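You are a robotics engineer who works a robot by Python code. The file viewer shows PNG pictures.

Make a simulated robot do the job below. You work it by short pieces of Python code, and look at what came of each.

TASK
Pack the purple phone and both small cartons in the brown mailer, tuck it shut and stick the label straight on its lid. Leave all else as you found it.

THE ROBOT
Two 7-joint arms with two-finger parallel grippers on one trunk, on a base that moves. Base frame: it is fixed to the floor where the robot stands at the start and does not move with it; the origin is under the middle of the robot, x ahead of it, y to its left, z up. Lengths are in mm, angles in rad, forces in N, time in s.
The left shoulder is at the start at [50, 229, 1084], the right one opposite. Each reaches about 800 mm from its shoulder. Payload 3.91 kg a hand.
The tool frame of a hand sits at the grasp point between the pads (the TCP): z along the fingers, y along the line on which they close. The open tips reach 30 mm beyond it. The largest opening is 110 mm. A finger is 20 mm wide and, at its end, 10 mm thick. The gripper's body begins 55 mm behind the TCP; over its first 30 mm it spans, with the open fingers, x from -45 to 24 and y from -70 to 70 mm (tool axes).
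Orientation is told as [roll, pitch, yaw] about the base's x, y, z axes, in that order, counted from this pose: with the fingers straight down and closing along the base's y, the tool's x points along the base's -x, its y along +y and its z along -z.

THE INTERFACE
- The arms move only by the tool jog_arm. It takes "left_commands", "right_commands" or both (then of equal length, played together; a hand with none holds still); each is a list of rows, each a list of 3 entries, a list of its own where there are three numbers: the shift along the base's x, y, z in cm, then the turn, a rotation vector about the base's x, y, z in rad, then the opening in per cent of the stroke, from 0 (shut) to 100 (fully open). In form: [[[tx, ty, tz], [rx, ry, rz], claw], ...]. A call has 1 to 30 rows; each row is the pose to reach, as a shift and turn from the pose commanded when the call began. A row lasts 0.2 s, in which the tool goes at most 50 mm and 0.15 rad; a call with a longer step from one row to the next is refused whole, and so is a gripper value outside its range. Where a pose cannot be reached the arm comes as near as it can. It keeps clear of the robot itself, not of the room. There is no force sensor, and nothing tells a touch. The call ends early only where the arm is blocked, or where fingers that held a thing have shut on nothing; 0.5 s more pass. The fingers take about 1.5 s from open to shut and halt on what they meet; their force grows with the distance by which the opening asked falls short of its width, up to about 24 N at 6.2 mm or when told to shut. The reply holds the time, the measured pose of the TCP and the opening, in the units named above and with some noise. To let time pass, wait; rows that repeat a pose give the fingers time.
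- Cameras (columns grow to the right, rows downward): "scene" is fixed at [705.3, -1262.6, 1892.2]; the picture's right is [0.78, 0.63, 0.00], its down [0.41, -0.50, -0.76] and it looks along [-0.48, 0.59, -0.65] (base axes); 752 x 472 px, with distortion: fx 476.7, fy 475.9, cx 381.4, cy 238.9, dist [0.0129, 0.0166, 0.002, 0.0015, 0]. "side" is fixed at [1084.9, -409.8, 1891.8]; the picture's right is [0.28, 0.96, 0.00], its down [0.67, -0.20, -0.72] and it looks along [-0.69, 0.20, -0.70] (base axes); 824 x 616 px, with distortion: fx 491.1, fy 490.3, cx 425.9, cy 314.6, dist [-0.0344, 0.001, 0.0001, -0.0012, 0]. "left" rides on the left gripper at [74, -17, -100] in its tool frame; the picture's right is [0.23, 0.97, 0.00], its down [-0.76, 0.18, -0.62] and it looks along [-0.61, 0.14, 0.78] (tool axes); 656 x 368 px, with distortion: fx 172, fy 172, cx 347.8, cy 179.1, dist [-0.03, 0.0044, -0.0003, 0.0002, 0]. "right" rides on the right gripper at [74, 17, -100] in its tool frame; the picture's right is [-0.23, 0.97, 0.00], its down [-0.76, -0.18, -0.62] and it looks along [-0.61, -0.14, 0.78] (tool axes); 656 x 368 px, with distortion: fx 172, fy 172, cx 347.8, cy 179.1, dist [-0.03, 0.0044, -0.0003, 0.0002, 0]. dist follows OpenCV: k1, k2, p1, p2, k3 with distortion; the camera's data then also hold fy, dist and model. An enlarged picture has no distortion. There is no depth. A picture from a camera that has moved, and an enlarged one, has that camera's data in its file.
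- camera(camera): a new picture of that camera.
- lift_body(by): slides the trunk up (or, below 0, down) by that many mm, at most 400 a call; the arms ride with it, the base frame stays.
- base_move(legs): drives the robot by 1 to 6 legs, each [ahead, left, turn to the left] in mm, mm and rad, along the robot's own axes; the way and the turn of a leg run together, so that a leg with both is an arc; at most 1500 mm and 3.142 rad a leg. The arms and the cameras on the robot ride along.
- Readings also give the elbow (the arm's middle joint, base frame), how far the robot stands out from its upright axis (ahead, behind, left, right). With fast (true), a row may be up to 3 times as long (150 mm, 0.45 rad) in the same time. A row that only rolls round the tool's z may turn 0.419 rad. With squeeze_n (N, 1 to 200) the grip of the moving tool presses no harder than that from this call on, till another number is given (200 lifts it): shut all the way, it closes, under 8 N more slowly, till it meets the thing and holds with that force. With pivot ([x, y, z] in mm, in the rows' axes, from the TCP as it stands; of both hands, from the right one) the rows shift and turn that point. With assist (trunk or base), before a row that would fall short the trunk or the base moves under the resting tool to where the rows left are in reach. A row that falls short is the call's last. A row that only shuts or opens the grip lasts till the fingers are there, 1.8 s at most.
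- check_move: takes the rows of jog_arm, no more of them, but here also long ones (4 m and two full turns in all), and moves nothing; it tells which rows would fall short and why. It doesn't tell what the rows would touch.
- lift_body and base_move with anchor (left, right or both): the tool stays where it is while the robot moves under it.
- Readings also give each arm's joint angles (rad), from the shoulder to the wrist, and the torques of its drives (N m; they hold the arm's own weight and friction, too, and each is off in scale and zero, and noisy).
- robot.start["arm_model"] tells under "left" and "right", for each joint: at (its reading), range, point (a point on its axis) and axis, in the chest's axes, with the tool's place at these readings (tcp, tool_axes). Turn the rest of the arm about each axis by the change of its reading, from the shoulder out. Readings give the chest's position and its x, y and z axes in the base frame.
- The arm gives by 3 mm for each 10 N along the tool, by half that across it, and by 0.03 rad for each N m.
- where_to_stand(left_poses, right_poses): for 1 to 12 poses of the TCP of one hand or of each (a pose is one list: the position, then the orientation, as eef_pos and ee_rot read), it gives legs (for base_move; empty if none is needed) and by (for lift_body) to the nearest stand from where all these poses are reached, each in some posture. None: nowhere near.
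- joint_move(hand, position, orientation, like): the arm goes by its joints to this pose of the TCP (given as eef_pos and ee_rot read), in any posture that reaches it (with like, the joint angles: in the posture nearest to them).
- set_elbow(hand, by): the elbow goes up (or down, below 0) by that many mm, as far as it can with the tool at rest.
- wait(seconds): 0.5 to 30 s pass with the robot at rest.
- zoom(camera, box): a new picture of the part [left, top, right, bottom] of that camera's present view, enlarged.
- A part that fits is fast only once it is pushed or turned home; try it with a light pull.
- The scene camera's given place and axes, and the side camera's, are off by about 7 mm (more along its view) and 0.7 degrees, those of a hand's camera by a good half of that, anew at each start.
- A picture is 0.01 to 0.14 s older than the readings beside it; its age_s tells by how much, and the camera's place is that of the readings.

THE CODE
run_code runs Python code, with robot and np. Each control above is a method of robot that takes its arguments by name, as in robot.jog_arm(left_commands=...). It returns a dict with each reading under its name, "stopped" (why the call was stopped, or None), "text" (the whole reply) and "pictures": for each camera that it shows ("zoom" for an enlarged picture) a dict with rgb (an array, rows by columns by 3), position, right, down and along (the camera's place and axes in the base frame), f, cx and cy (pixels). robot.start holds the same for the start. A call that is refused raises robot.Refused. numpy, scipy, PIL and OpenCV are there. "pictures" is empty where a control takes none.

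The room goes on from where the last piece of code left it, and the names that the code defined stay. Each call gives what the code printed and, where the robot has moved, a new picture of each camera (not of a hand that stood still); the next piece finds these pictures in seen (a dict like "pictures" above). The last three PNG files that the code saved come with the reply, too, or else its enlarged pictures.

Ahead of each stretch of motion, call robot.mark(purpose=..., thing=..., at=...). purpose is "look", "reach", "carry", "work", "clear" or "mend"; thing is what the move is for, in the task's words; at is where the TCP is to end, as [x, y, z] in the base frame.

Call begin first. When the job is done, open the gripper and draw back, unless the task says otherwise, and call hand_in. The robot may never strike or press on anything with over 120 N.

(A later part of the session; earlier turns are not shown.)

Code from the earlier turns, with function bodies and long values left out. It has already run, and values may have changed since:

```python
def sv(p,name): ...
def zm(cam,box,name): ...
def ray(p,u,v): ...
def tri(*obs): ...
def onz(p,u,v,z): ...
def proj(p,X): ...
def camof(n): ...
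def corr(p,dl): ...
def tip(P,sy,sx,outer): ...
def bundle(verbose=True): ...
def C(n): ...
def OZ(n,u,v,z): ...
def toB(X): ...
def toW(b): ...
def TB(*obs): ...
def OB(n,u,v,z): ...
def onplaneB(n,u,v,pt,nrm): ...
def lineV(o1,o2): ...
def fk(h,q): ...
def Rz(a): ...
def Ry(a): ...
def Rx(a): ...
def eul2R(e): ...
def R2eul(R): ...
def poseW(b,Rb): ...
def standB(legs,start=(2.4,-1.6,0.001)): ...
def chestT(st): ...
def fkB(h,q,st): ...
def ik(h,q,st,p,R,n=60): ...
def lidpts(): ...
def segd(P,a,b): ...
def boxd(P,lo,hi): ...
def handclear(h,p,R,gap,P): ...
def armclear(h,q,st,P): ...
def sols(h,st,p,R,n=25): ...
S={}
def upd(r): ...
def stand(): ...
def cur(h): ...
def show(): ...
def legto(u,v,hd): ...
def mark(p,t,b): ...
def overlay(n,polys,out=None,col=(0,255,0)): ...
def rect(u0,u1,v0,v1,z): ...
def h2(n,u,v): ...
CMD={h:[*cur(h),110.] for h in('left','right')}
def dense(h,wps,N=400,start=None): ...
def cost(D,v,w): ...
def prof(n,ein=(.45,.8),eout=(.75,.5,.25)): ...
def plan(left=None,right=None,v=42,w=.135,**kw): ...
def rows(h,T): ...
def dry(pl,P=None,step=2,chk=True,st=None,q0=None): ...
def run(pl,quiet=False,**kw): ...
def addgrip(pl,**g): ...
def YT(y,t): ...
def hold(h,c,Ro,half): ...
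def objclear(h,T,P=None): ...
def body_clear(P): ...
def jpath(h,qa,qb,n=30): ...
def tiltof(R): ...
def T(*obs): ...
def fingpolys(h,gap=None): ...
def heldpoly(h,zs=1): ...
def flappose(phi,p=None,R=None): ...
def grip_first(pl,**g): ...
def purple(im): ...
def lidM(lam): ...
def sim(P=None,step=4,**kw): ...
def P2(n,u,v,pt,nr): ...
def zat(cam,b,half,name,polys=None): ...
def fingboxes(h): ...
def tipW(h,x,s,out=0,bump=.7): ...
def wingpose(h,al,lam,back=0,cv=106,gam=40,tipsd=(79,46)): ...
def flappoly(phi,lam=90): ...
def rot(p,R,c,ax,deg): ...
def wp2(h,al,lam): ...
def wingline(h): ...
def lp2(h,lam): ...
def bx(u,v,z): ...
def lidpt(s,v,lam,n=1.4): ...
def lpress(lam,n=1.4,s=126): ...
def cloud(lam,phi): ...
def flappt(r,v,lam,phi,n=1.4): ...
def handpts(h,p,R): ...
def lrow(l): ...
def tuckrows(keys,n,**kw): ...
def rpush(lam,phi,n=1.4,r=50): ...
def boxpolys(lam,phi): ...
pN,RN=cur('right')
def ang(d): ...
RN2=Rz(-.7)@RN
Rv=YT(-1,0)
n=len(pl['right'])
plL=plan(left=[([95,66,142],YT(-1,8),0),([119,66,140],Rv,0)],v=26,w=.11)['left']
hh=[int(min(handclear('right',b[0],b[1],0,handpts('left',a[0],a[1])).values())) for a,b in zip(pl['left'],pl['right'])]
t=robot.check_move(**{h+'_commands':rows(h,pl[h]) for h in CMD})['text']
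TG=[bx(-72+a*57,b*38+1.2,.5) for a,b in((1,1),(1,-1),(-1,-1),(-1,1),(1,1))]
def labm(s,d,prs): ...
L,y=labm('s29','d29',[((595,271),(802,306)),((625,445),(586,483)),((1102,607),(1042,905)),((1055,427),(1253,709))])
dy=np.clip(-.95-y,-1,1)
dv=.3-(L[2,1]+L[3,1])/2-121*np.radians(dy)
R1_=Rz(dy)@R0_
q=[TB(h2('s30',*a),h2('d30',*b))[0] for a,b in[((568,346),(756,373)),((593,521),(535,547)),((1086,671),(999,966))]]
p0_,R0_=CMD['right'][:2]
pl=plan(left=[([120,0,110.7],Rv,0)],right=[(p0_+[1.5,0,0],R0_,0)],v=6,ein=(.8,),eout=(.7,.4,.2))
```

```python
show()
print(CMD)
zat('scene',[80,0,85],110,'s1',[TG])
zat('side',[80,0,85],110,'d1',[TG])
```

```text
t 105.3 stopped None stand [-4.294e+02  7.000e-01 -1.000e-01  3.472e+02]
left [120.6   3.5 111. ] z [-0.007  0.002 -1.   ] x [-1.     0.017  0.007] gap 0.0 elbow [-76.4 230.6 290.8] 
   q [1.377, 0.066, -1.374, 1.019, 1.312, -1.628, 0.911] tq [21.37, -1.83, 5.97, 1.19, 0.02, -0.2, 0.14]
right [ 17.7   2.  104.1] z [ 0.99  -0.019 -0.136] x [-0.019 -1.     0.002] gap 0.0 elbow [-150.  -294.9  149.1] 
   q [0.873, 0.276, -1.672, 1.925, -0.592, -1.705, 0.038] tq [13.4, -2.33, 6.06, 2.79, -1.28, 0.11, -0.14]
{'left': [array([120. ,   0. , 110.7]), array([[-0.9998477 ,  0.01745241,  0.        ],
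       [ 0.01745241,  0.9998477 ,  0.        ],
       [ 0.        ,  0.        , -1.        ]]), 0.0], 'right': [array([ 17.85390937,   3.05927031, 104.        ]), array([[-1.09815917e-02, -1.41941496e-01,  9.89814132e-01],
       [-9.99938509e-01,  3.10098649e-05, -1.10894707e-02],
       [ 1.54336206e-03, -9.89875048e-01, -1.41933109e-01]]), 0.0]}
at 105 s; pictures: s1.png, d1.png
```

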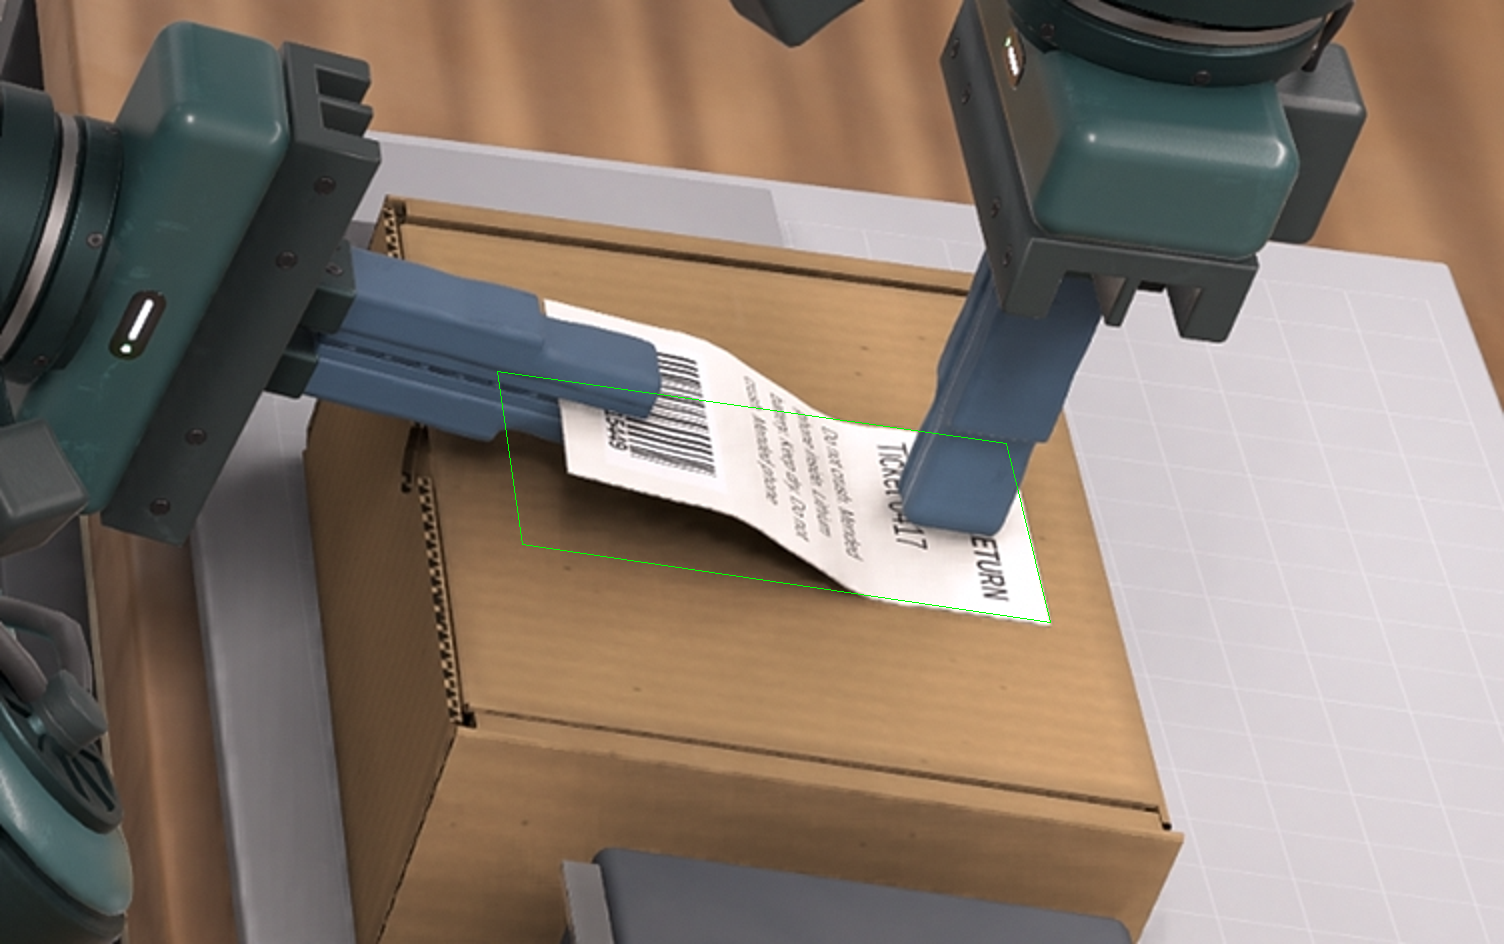

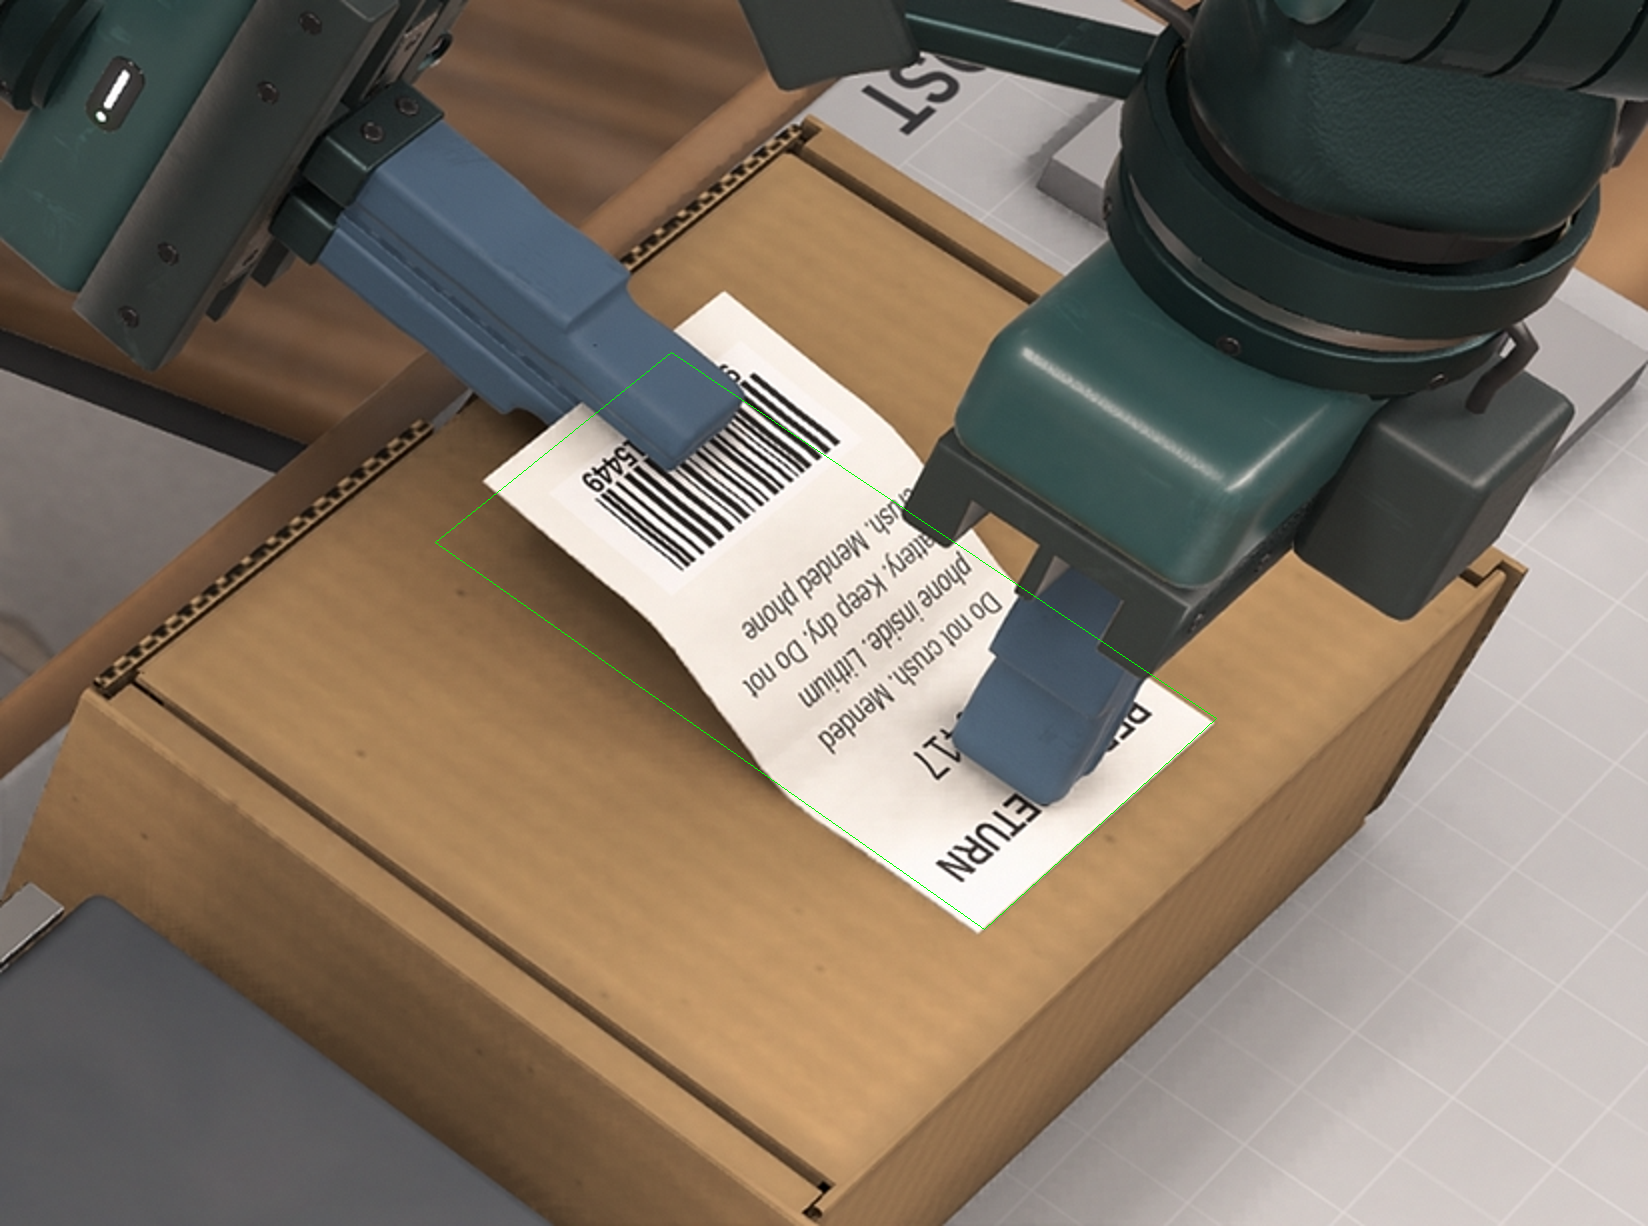

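```python
mark('work','label',[120,0,109.1])
run({'left':[[np.array([120,0,109.8]),Rv,0.],[np.array([120,0,109.1]),Rv,0.]]})
zat('scene',[80,0,85],110,'s1',[TG])
zat('side',[80,0,85],110,'d1',[TG])
```

```text
t 105.8 stopped None stand [-4.297e+02  8.000e-01 -1.000e-01  3.472e+02]
left [120.6   3.1 111. ] z [-0.005  0.004 -1.   ] x [-1.     0.017  0.005] gap 0.0 elbow [-74.4 228.4 292.1] 
   q [1.377, 0.063, -1.374, 1.014, 1.311, -1.628, 0.909] tq [18.69, -2.91, 5.22, 1.01, 0.02, 0.44, 0.11]
right [ 17.7   2.1 104.1] z [ 0.99  -0.019 -0.136] x [-0.019 -1.     0.002] gap 0.1 elbow [-150.  -294.9  149.1] 
   q [0.873, 0.276, -1.672, 1.923, -0.59, -1.705, 0.038] tq [13.87, -2.6, 6.19, 2.51, -1.23, 0.23, -0.16]
left err [0.6 3.1 1.9] [0.2 0.3 0. ]
at 106 s; pictures: scene, side, s1.png, d1.png
```

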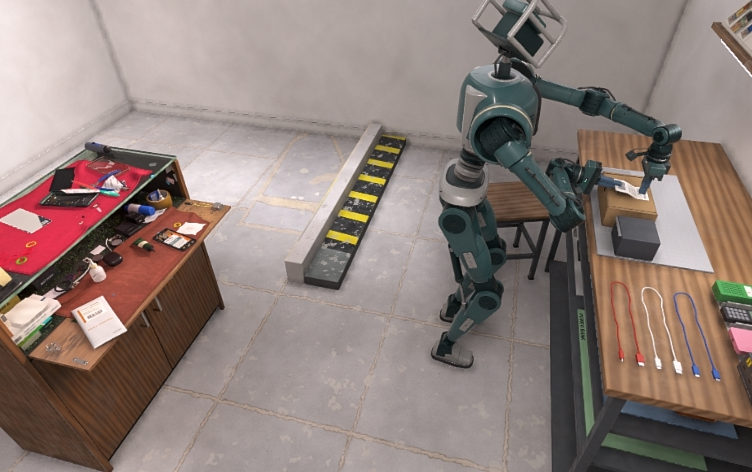

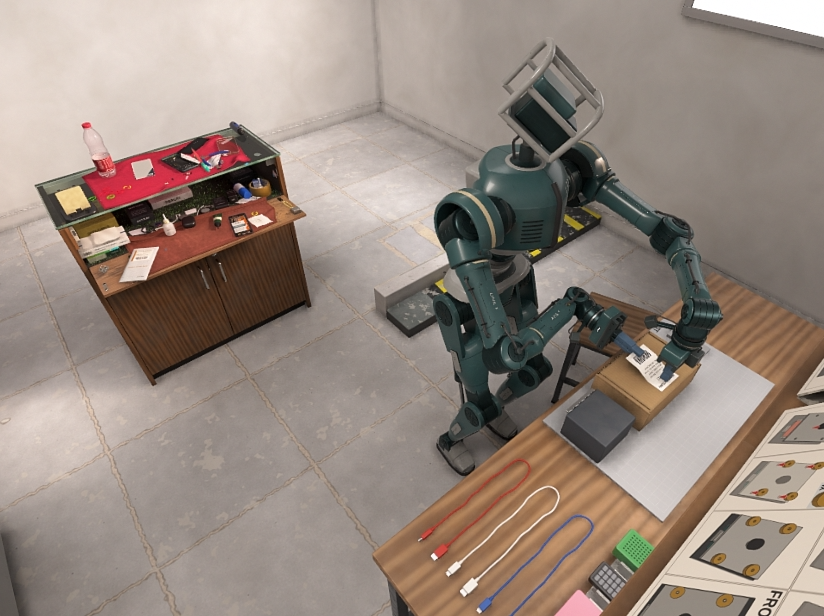

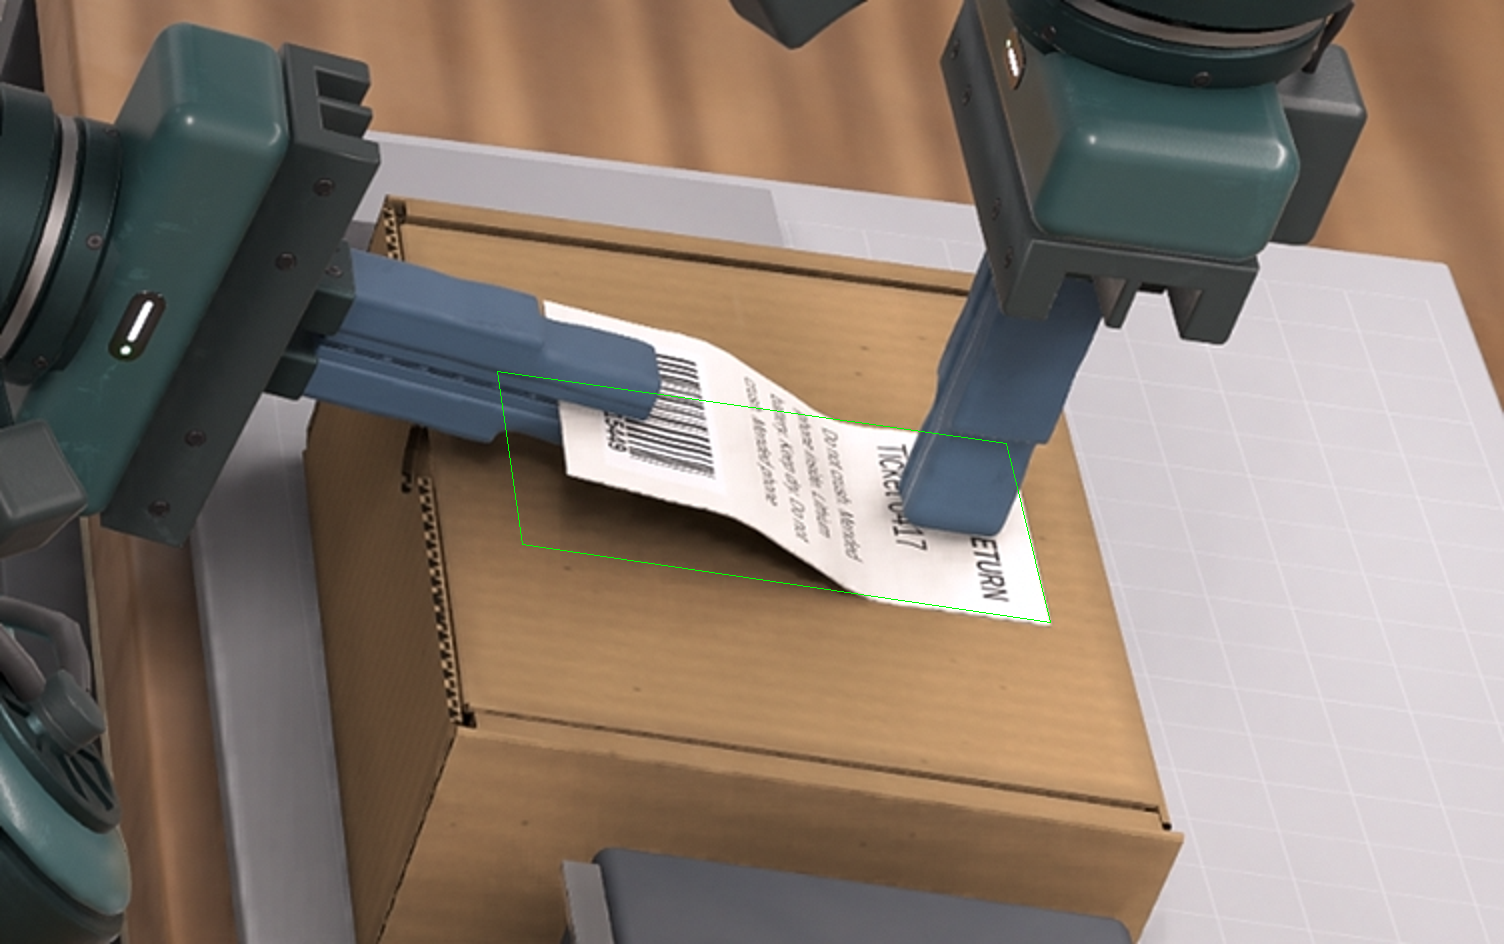

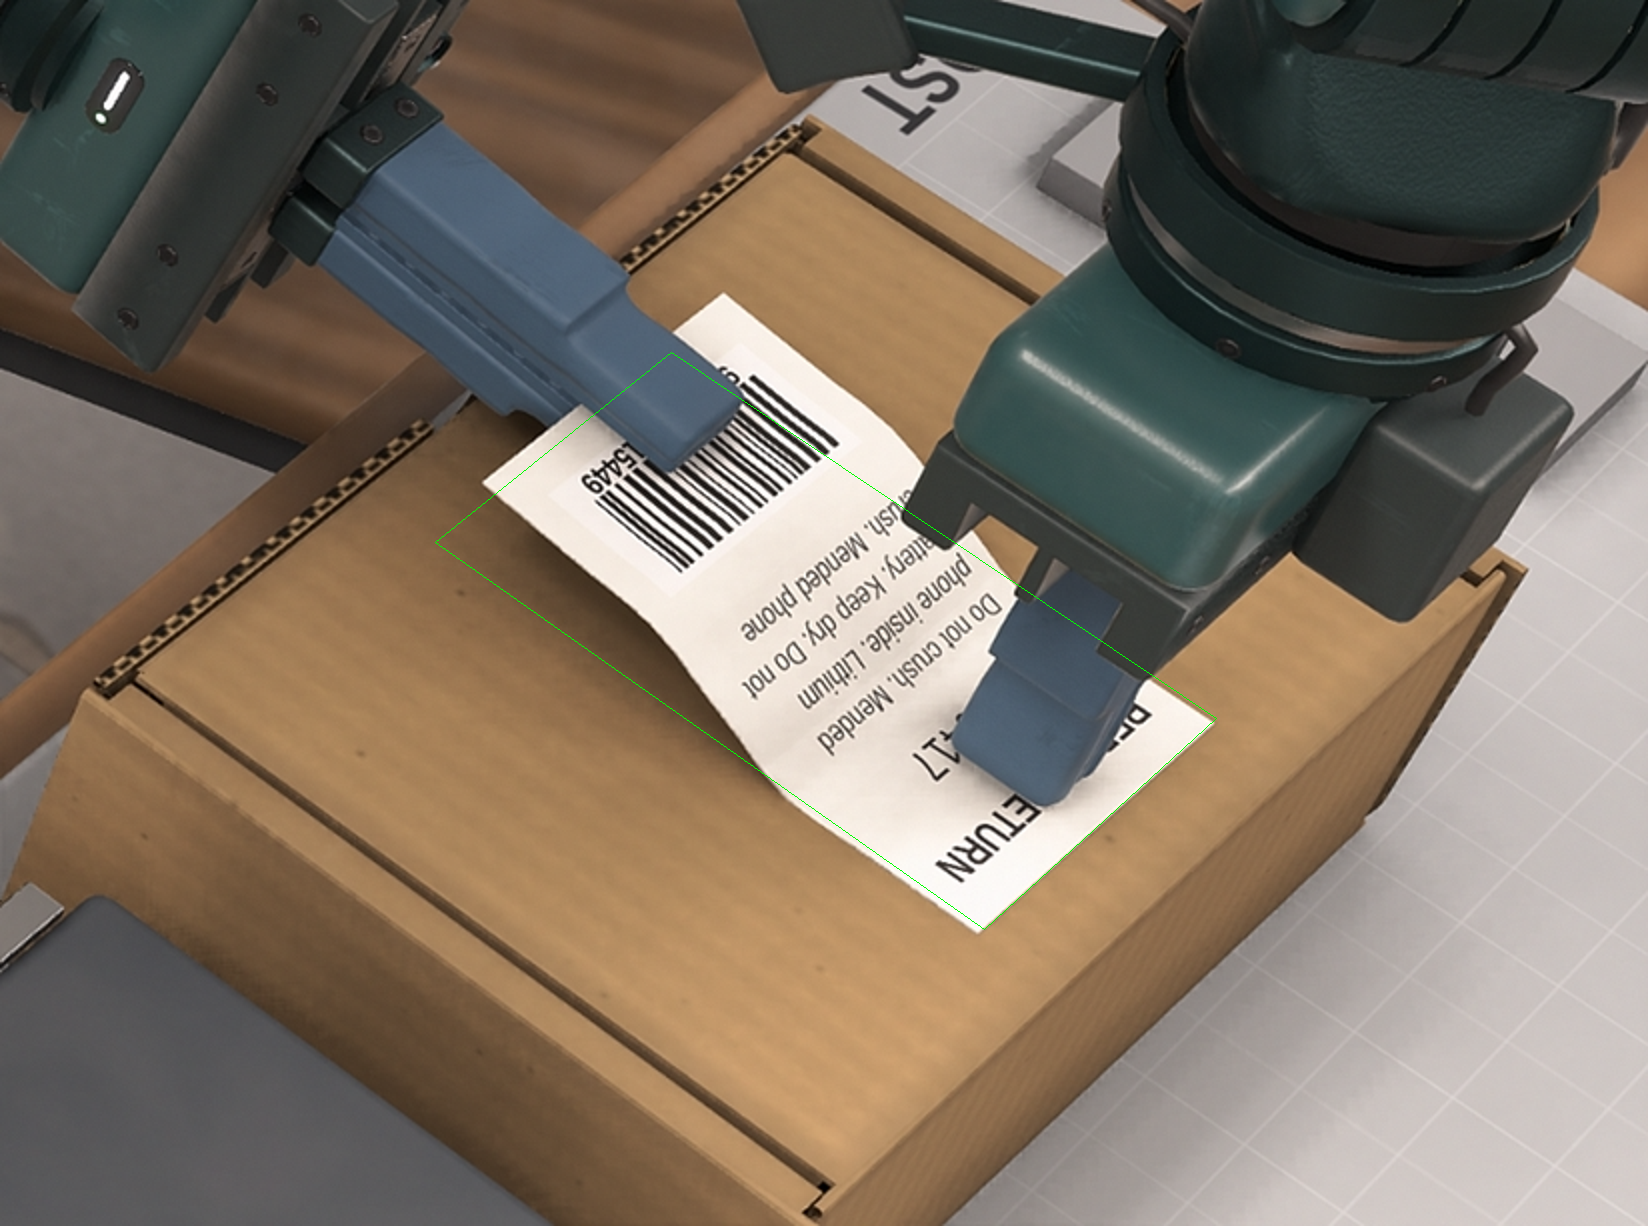

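```python
p,R,g=CMD['right']
sv=list(CMD['right'])
for end in ([-55,-40,122],[-60,-20,118],[-50,-80,125],[-70,-40,115]):
    CMD['right']=[p+[0,0,2.5],R,14.]
    pl=plan(right=[(np.array([-15,3,107.]),R,14.),(np.array([-36,0,110.]),R,14.),(np.array(end,float),R,70.)],v=25)
    CMD['right']=list(sv)
    print(end,len(pl['right']),robot.check_move(right_commands=rows('right',pl['right']))['text'][:500])
for t in pl['right']: print(np.round(t[0],1),round(t[2],1))
```

```text
[-55, -40, 122] 7 every row is in reach
[-60, -20, 118] 6 every row is in reach
[-50, -80, 125] 8 every row is in reach
[-70, -40, 115] 7 every row is in reach
[  7.5   3.1 106.6] 14.0
[-10.9   3.  106.9] 14.0
[-33.4   0.6 109.6] 14.0
[-52.9 -10.5 112.5] 37.8
[-63.  -24.3 114. ] 54.8
[-68.  -34.6 114.7] 65.1
[-70. -40. 115.] 70.0
at 106 s; pictures: scene, side
```

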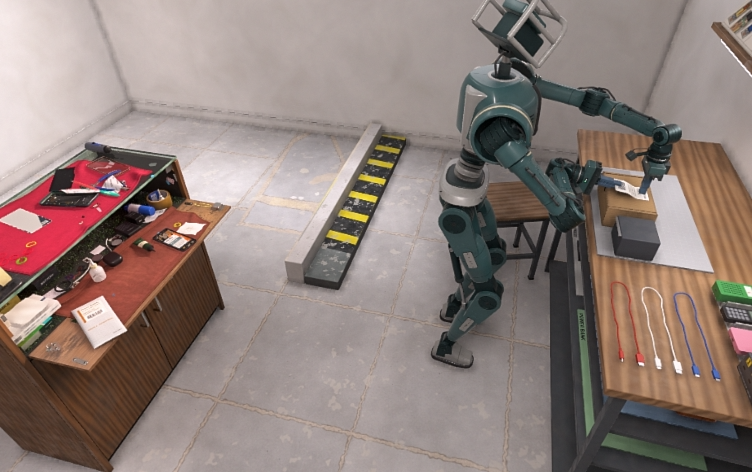

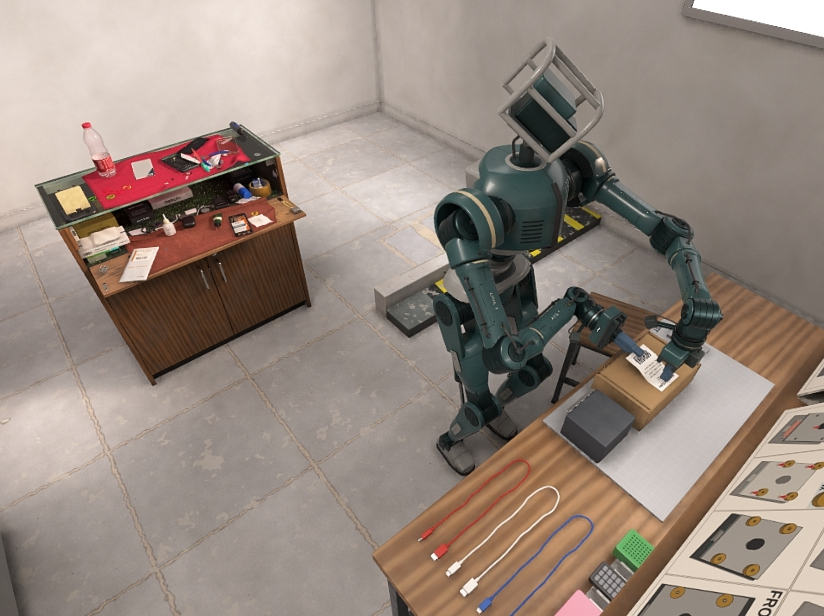

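```python
p,R,g=CMD['right']
end=np.array([-70,-40,115.])
mark('clear','label',end)
run({'right':[[p+[0.5,0,1.2],R,13.],[p+[0.5,0,2.5],R,13.]]})
print([k for k in S.keys()])
zat('scene',[80,0,85],110,'s1',[TG])
zat('side',[80,0,85],110,'d1',[TG])
```

```text
t 106.7 stopped None stand [-4.298e+02  9.000e-01 -1.000e-01  3.472e+02]
left [121.1   1.  111. ] z [-0.002  0.001 -1.   ] x [-1.     0.017  0.002] gap 0.0 elbow [-73.1 229.2 289.7] 
   q [1.377, 0.063, -1.374, 1.014, 1.309, -1.627, 0.909] tq [19.18, -2.24, 5.19, 1.23, 0.2, 0.13, 0.13]
right [ 18.8   2.4 107.2] z [ 0.989 -0.019 -0.144] x [-0.018 -1.     0.005] gap 13.1 elbow [-146.8 -294.   150.6] 
   q [0.878, 0.278, -1.662, 1.932, -0.576, -1.705, 0.026] tq [14.34, -2.25, 6.07, 2.33, -1.19, 0.04, -0.12]
right err [ 0.5 -0.7  0.7] [-0.2  0.1 -0.4]
['stopped', 'time', 'left_eef_pos', 'left_ee_rot', 'left_finger_gap', 'left_joint angles', 'left_joint torques', 'left_elbow', 'right_eef_pos', 'right_ee_rot', 'right_finger_gap', 'right_joint angles', 'right_joint torques', 'right_elbow', 'trunk travel left (down, up)', 'robot x, y, heading', 'stands out', 'chest position', 'chest axes', 'arm_model', 'stopped in leg 1', "left joints allow a turn about the tool's z of", "right joints allow a turn about the tool's z of", 'stopped in row 5 (left hand)', 'taken']
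Traceback (most recent call last):
  File "code73", line 6, in <module>
    zat('scene',[80,0,85],110,'s1',[TG])
    ~~~^^^^^^^^^^^^^^^^^^^^^^^^^^^^^^^^^
  File "code43", line 11, in zat
    zm(cam,[int(max(0,u-hx)),int(max(0,v-hy)),int(min(Wd,u+hx)),int(min(H,v+hy))],name)
    ~~^^^^^^^^^^^^^^^^^^^^^^^^^^^^^^^^^^^^^^^^^^^^^^^^^^^^^^^^^^^^^^^^^^^^^^^^^^^^^^^^^
  File "code2", line 4, in zm
    r=robot.zoom(camera=cam,box=box); p=r['pictures']['zoom']; Z[name]=p; sv(p,name+'.png'); return p
                                                                          ~~^^^^^^^^^^^^^^^
TypeError: 'list' object is not callable
at 107 s; pictures: scene, right, side, 235_zoom.png
```

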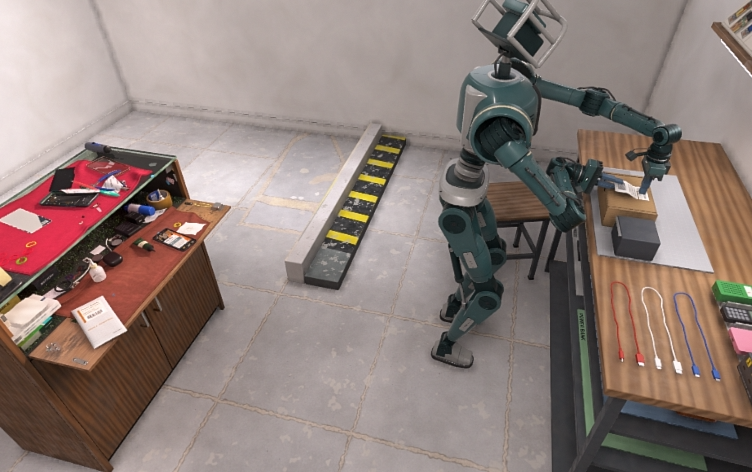

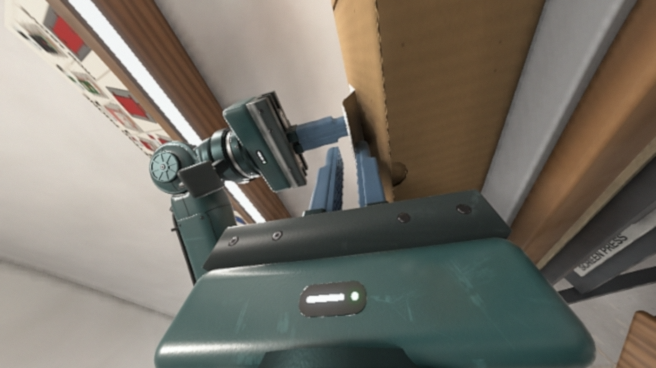

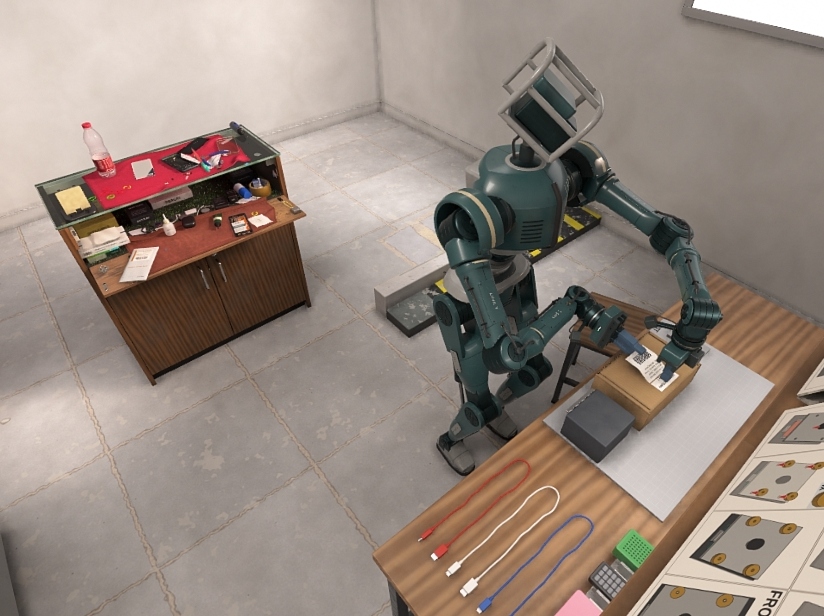

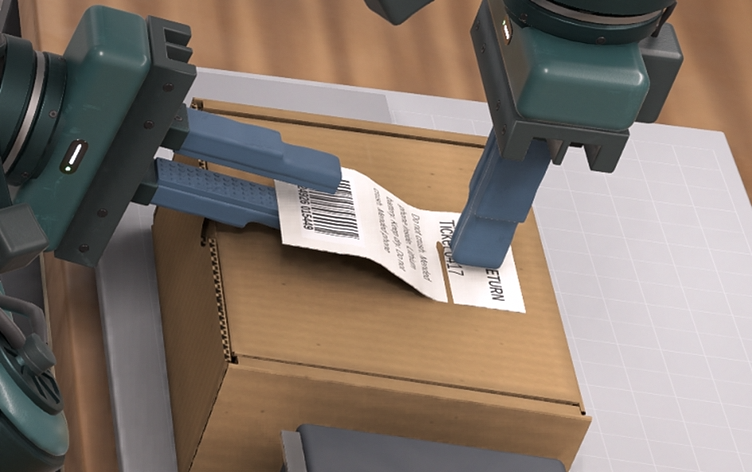

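```python
from PIL import Image
def sv(p,n): Image.fromarray(np.asarray(p['rgb']).astype(np.uint8)).save(n)
zat('scene',[80,0,85],110,'s1',[TG])
zat('side',[80,0,85],110,'d1',[TG])
zat('left',[80,0,85],70,'l1',[])
```

```text
at 107 s; pictures: s1.png, d1.png, l1.png
```

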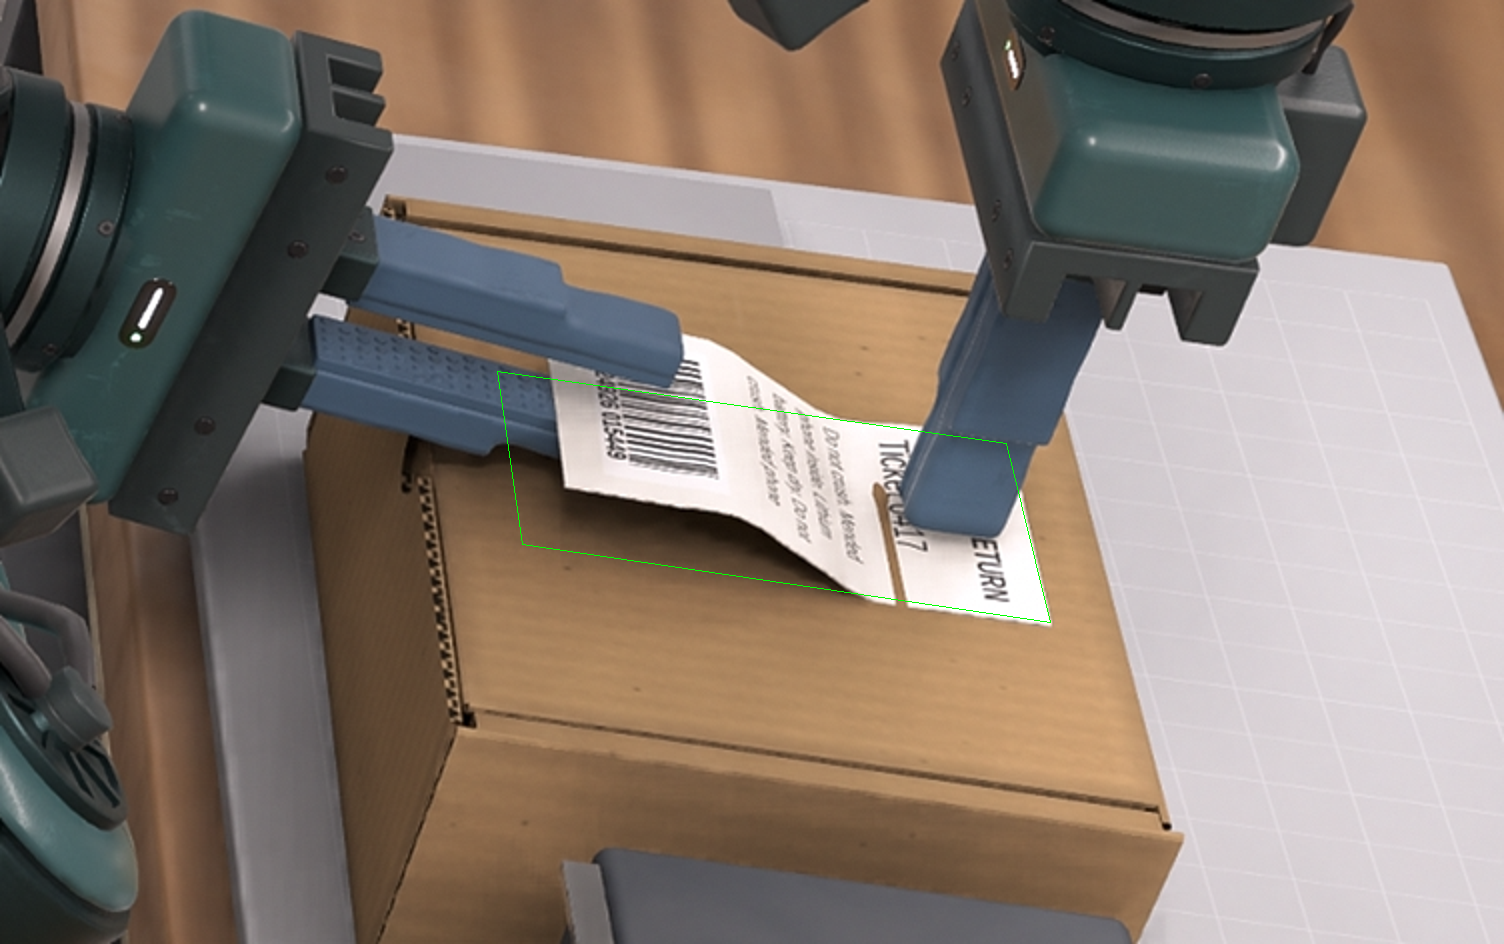

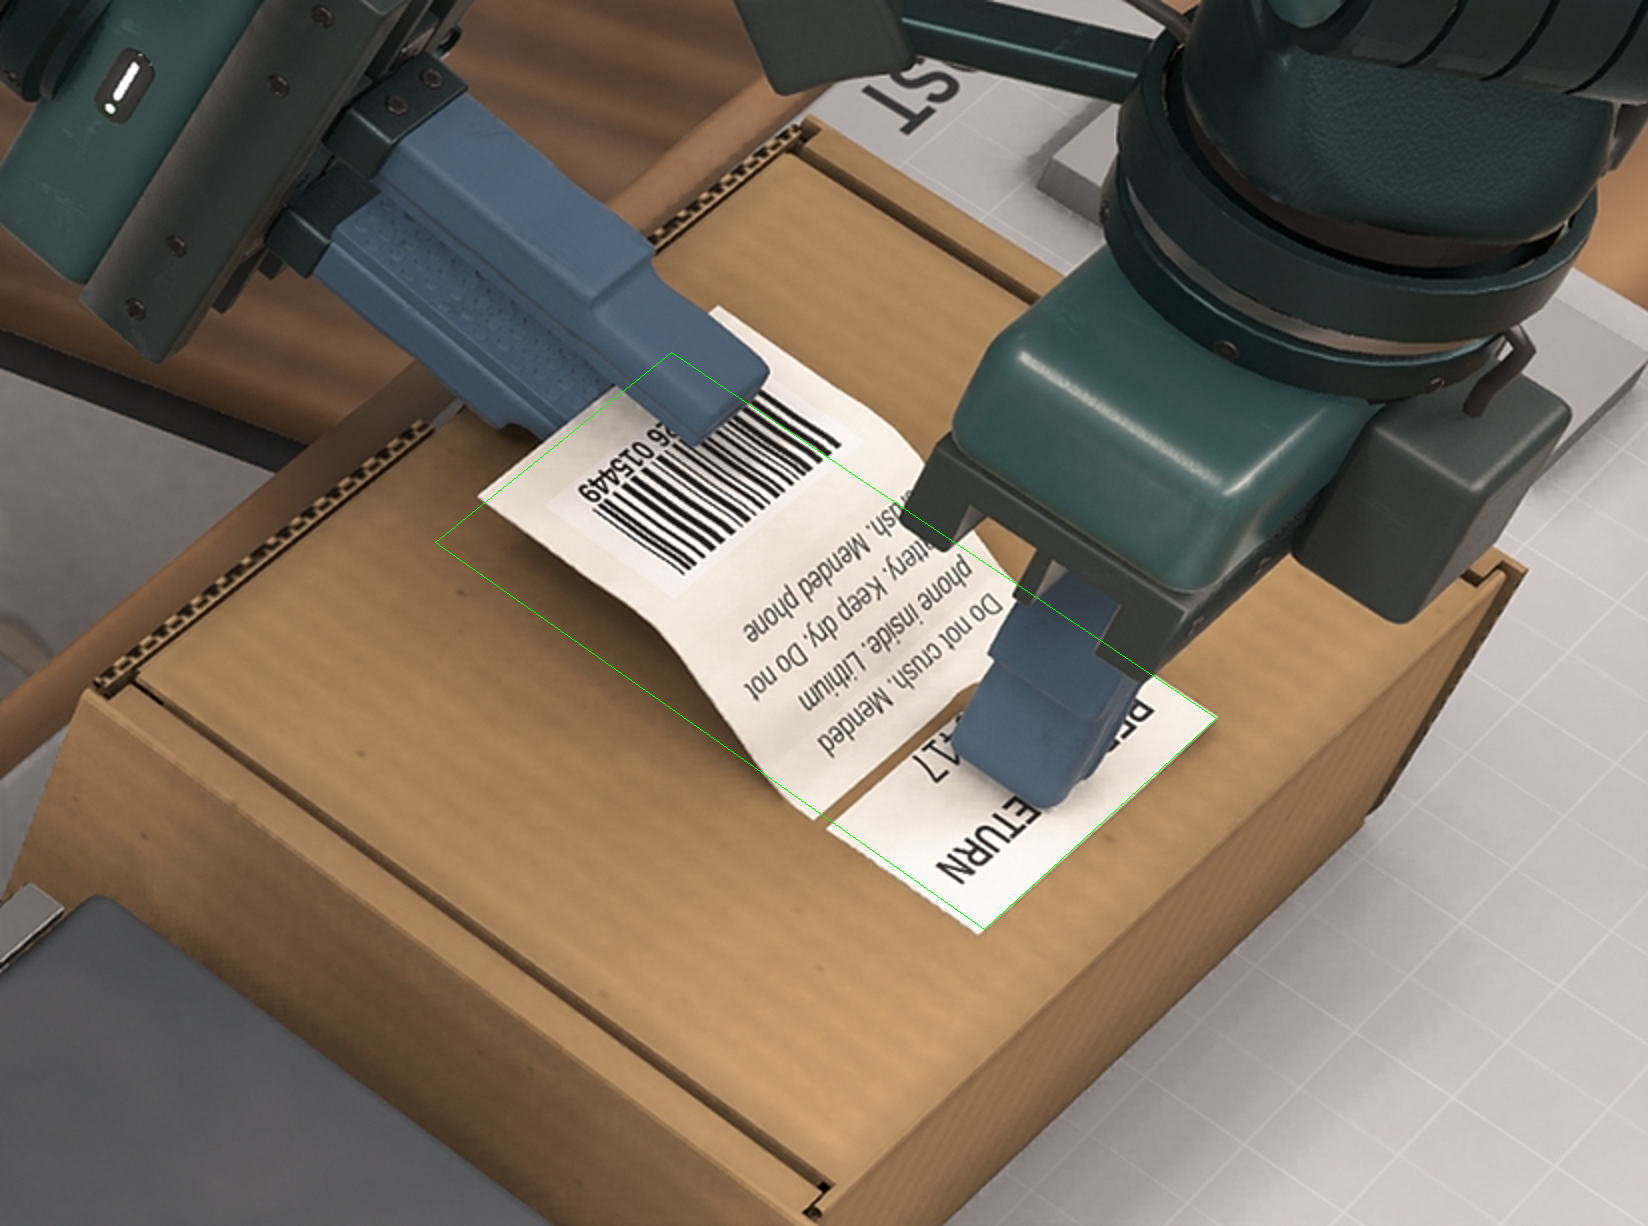

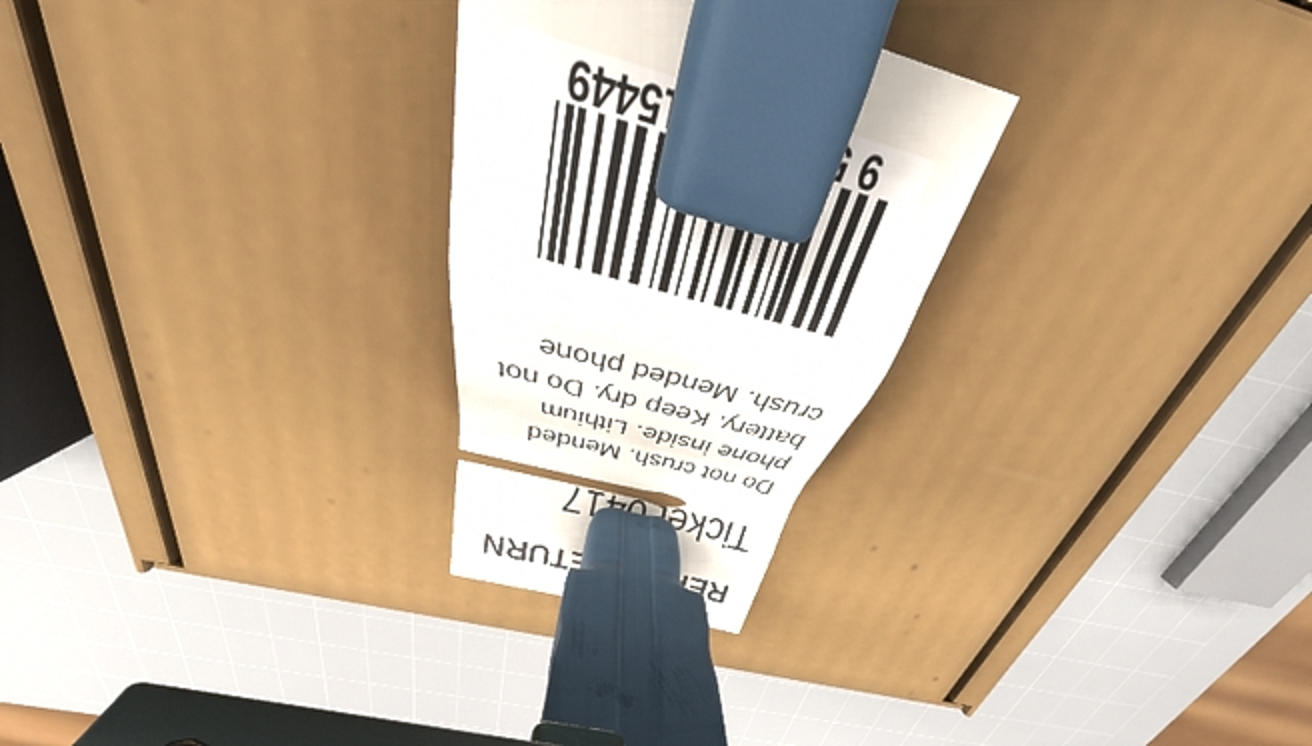

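```python
p,R,g=CMD['right']
pl=plan(right=[(np.array([-15,3,107.]),R,13.),(np.array([-38,0,110.]),R,13.),(end,R,80.)],v=22,ein=(.3,.5,.7))
for t in pl['right']: print(np.round(t[0],1),round(t[2],1))
run(pl)
zat('scene',[80,0,85],110,'s1',[TG])
zat('side',[80,0,85],110,'d1',[TG])
zat('left',[80,0,85],70,'l1',[])
```

```text
[ 12.8   3.1 106.5] 13.0
[  3.6   3.  106.6] 13.0
[ -9.2   3.  106.8] 13.0
[-27.5   2.  108.3] 13.0
[-44.9  -2.9 111. ] 24.7
[-58.1 -15.3 113. ] 49.5
[-65.1 -27.2 114.1] 65.5
[-68.6 -35.6 114.7] 75.3
[-70. -40. 115.] 80.0
t 108.9 stopped None stand [-4.299e+02  8.000e-01 -1.000e-01  3.474e+02]
left [121.    0.6 111. ] z [-0.002  0.002 -1.   ] x [-1.     0.018  0.002] gap 0.0 elbow [-73.1 229.2 289.7] 
   q [1.377, 0.061, -1.374, 1.014, 1.309, -1.625, 0.909] tq [19.65, -1.76, 5.11, 1.25, 0.21, -0.06, 0.17]
right [-68.8 -40.9 116.4] z [ 0.989 -0.013 -0.144] x [-0.013 -1.     0.003] gap 79.9 elbow [-225.9 -336.6   96.6] 
   q [0.548, 0.41, -1.574, 2.232, -0.897, -1.745, -0.194] tq [9.83, -1.68, 4.05, 3.83, -1.25, 0.22, -0.19]
right err [ 1.2 -0.9  1.4] [-0.1  0.1 -0.1]
at 109 s; pictures: scene, right, side, s1.png, d1.png, l1.png
```

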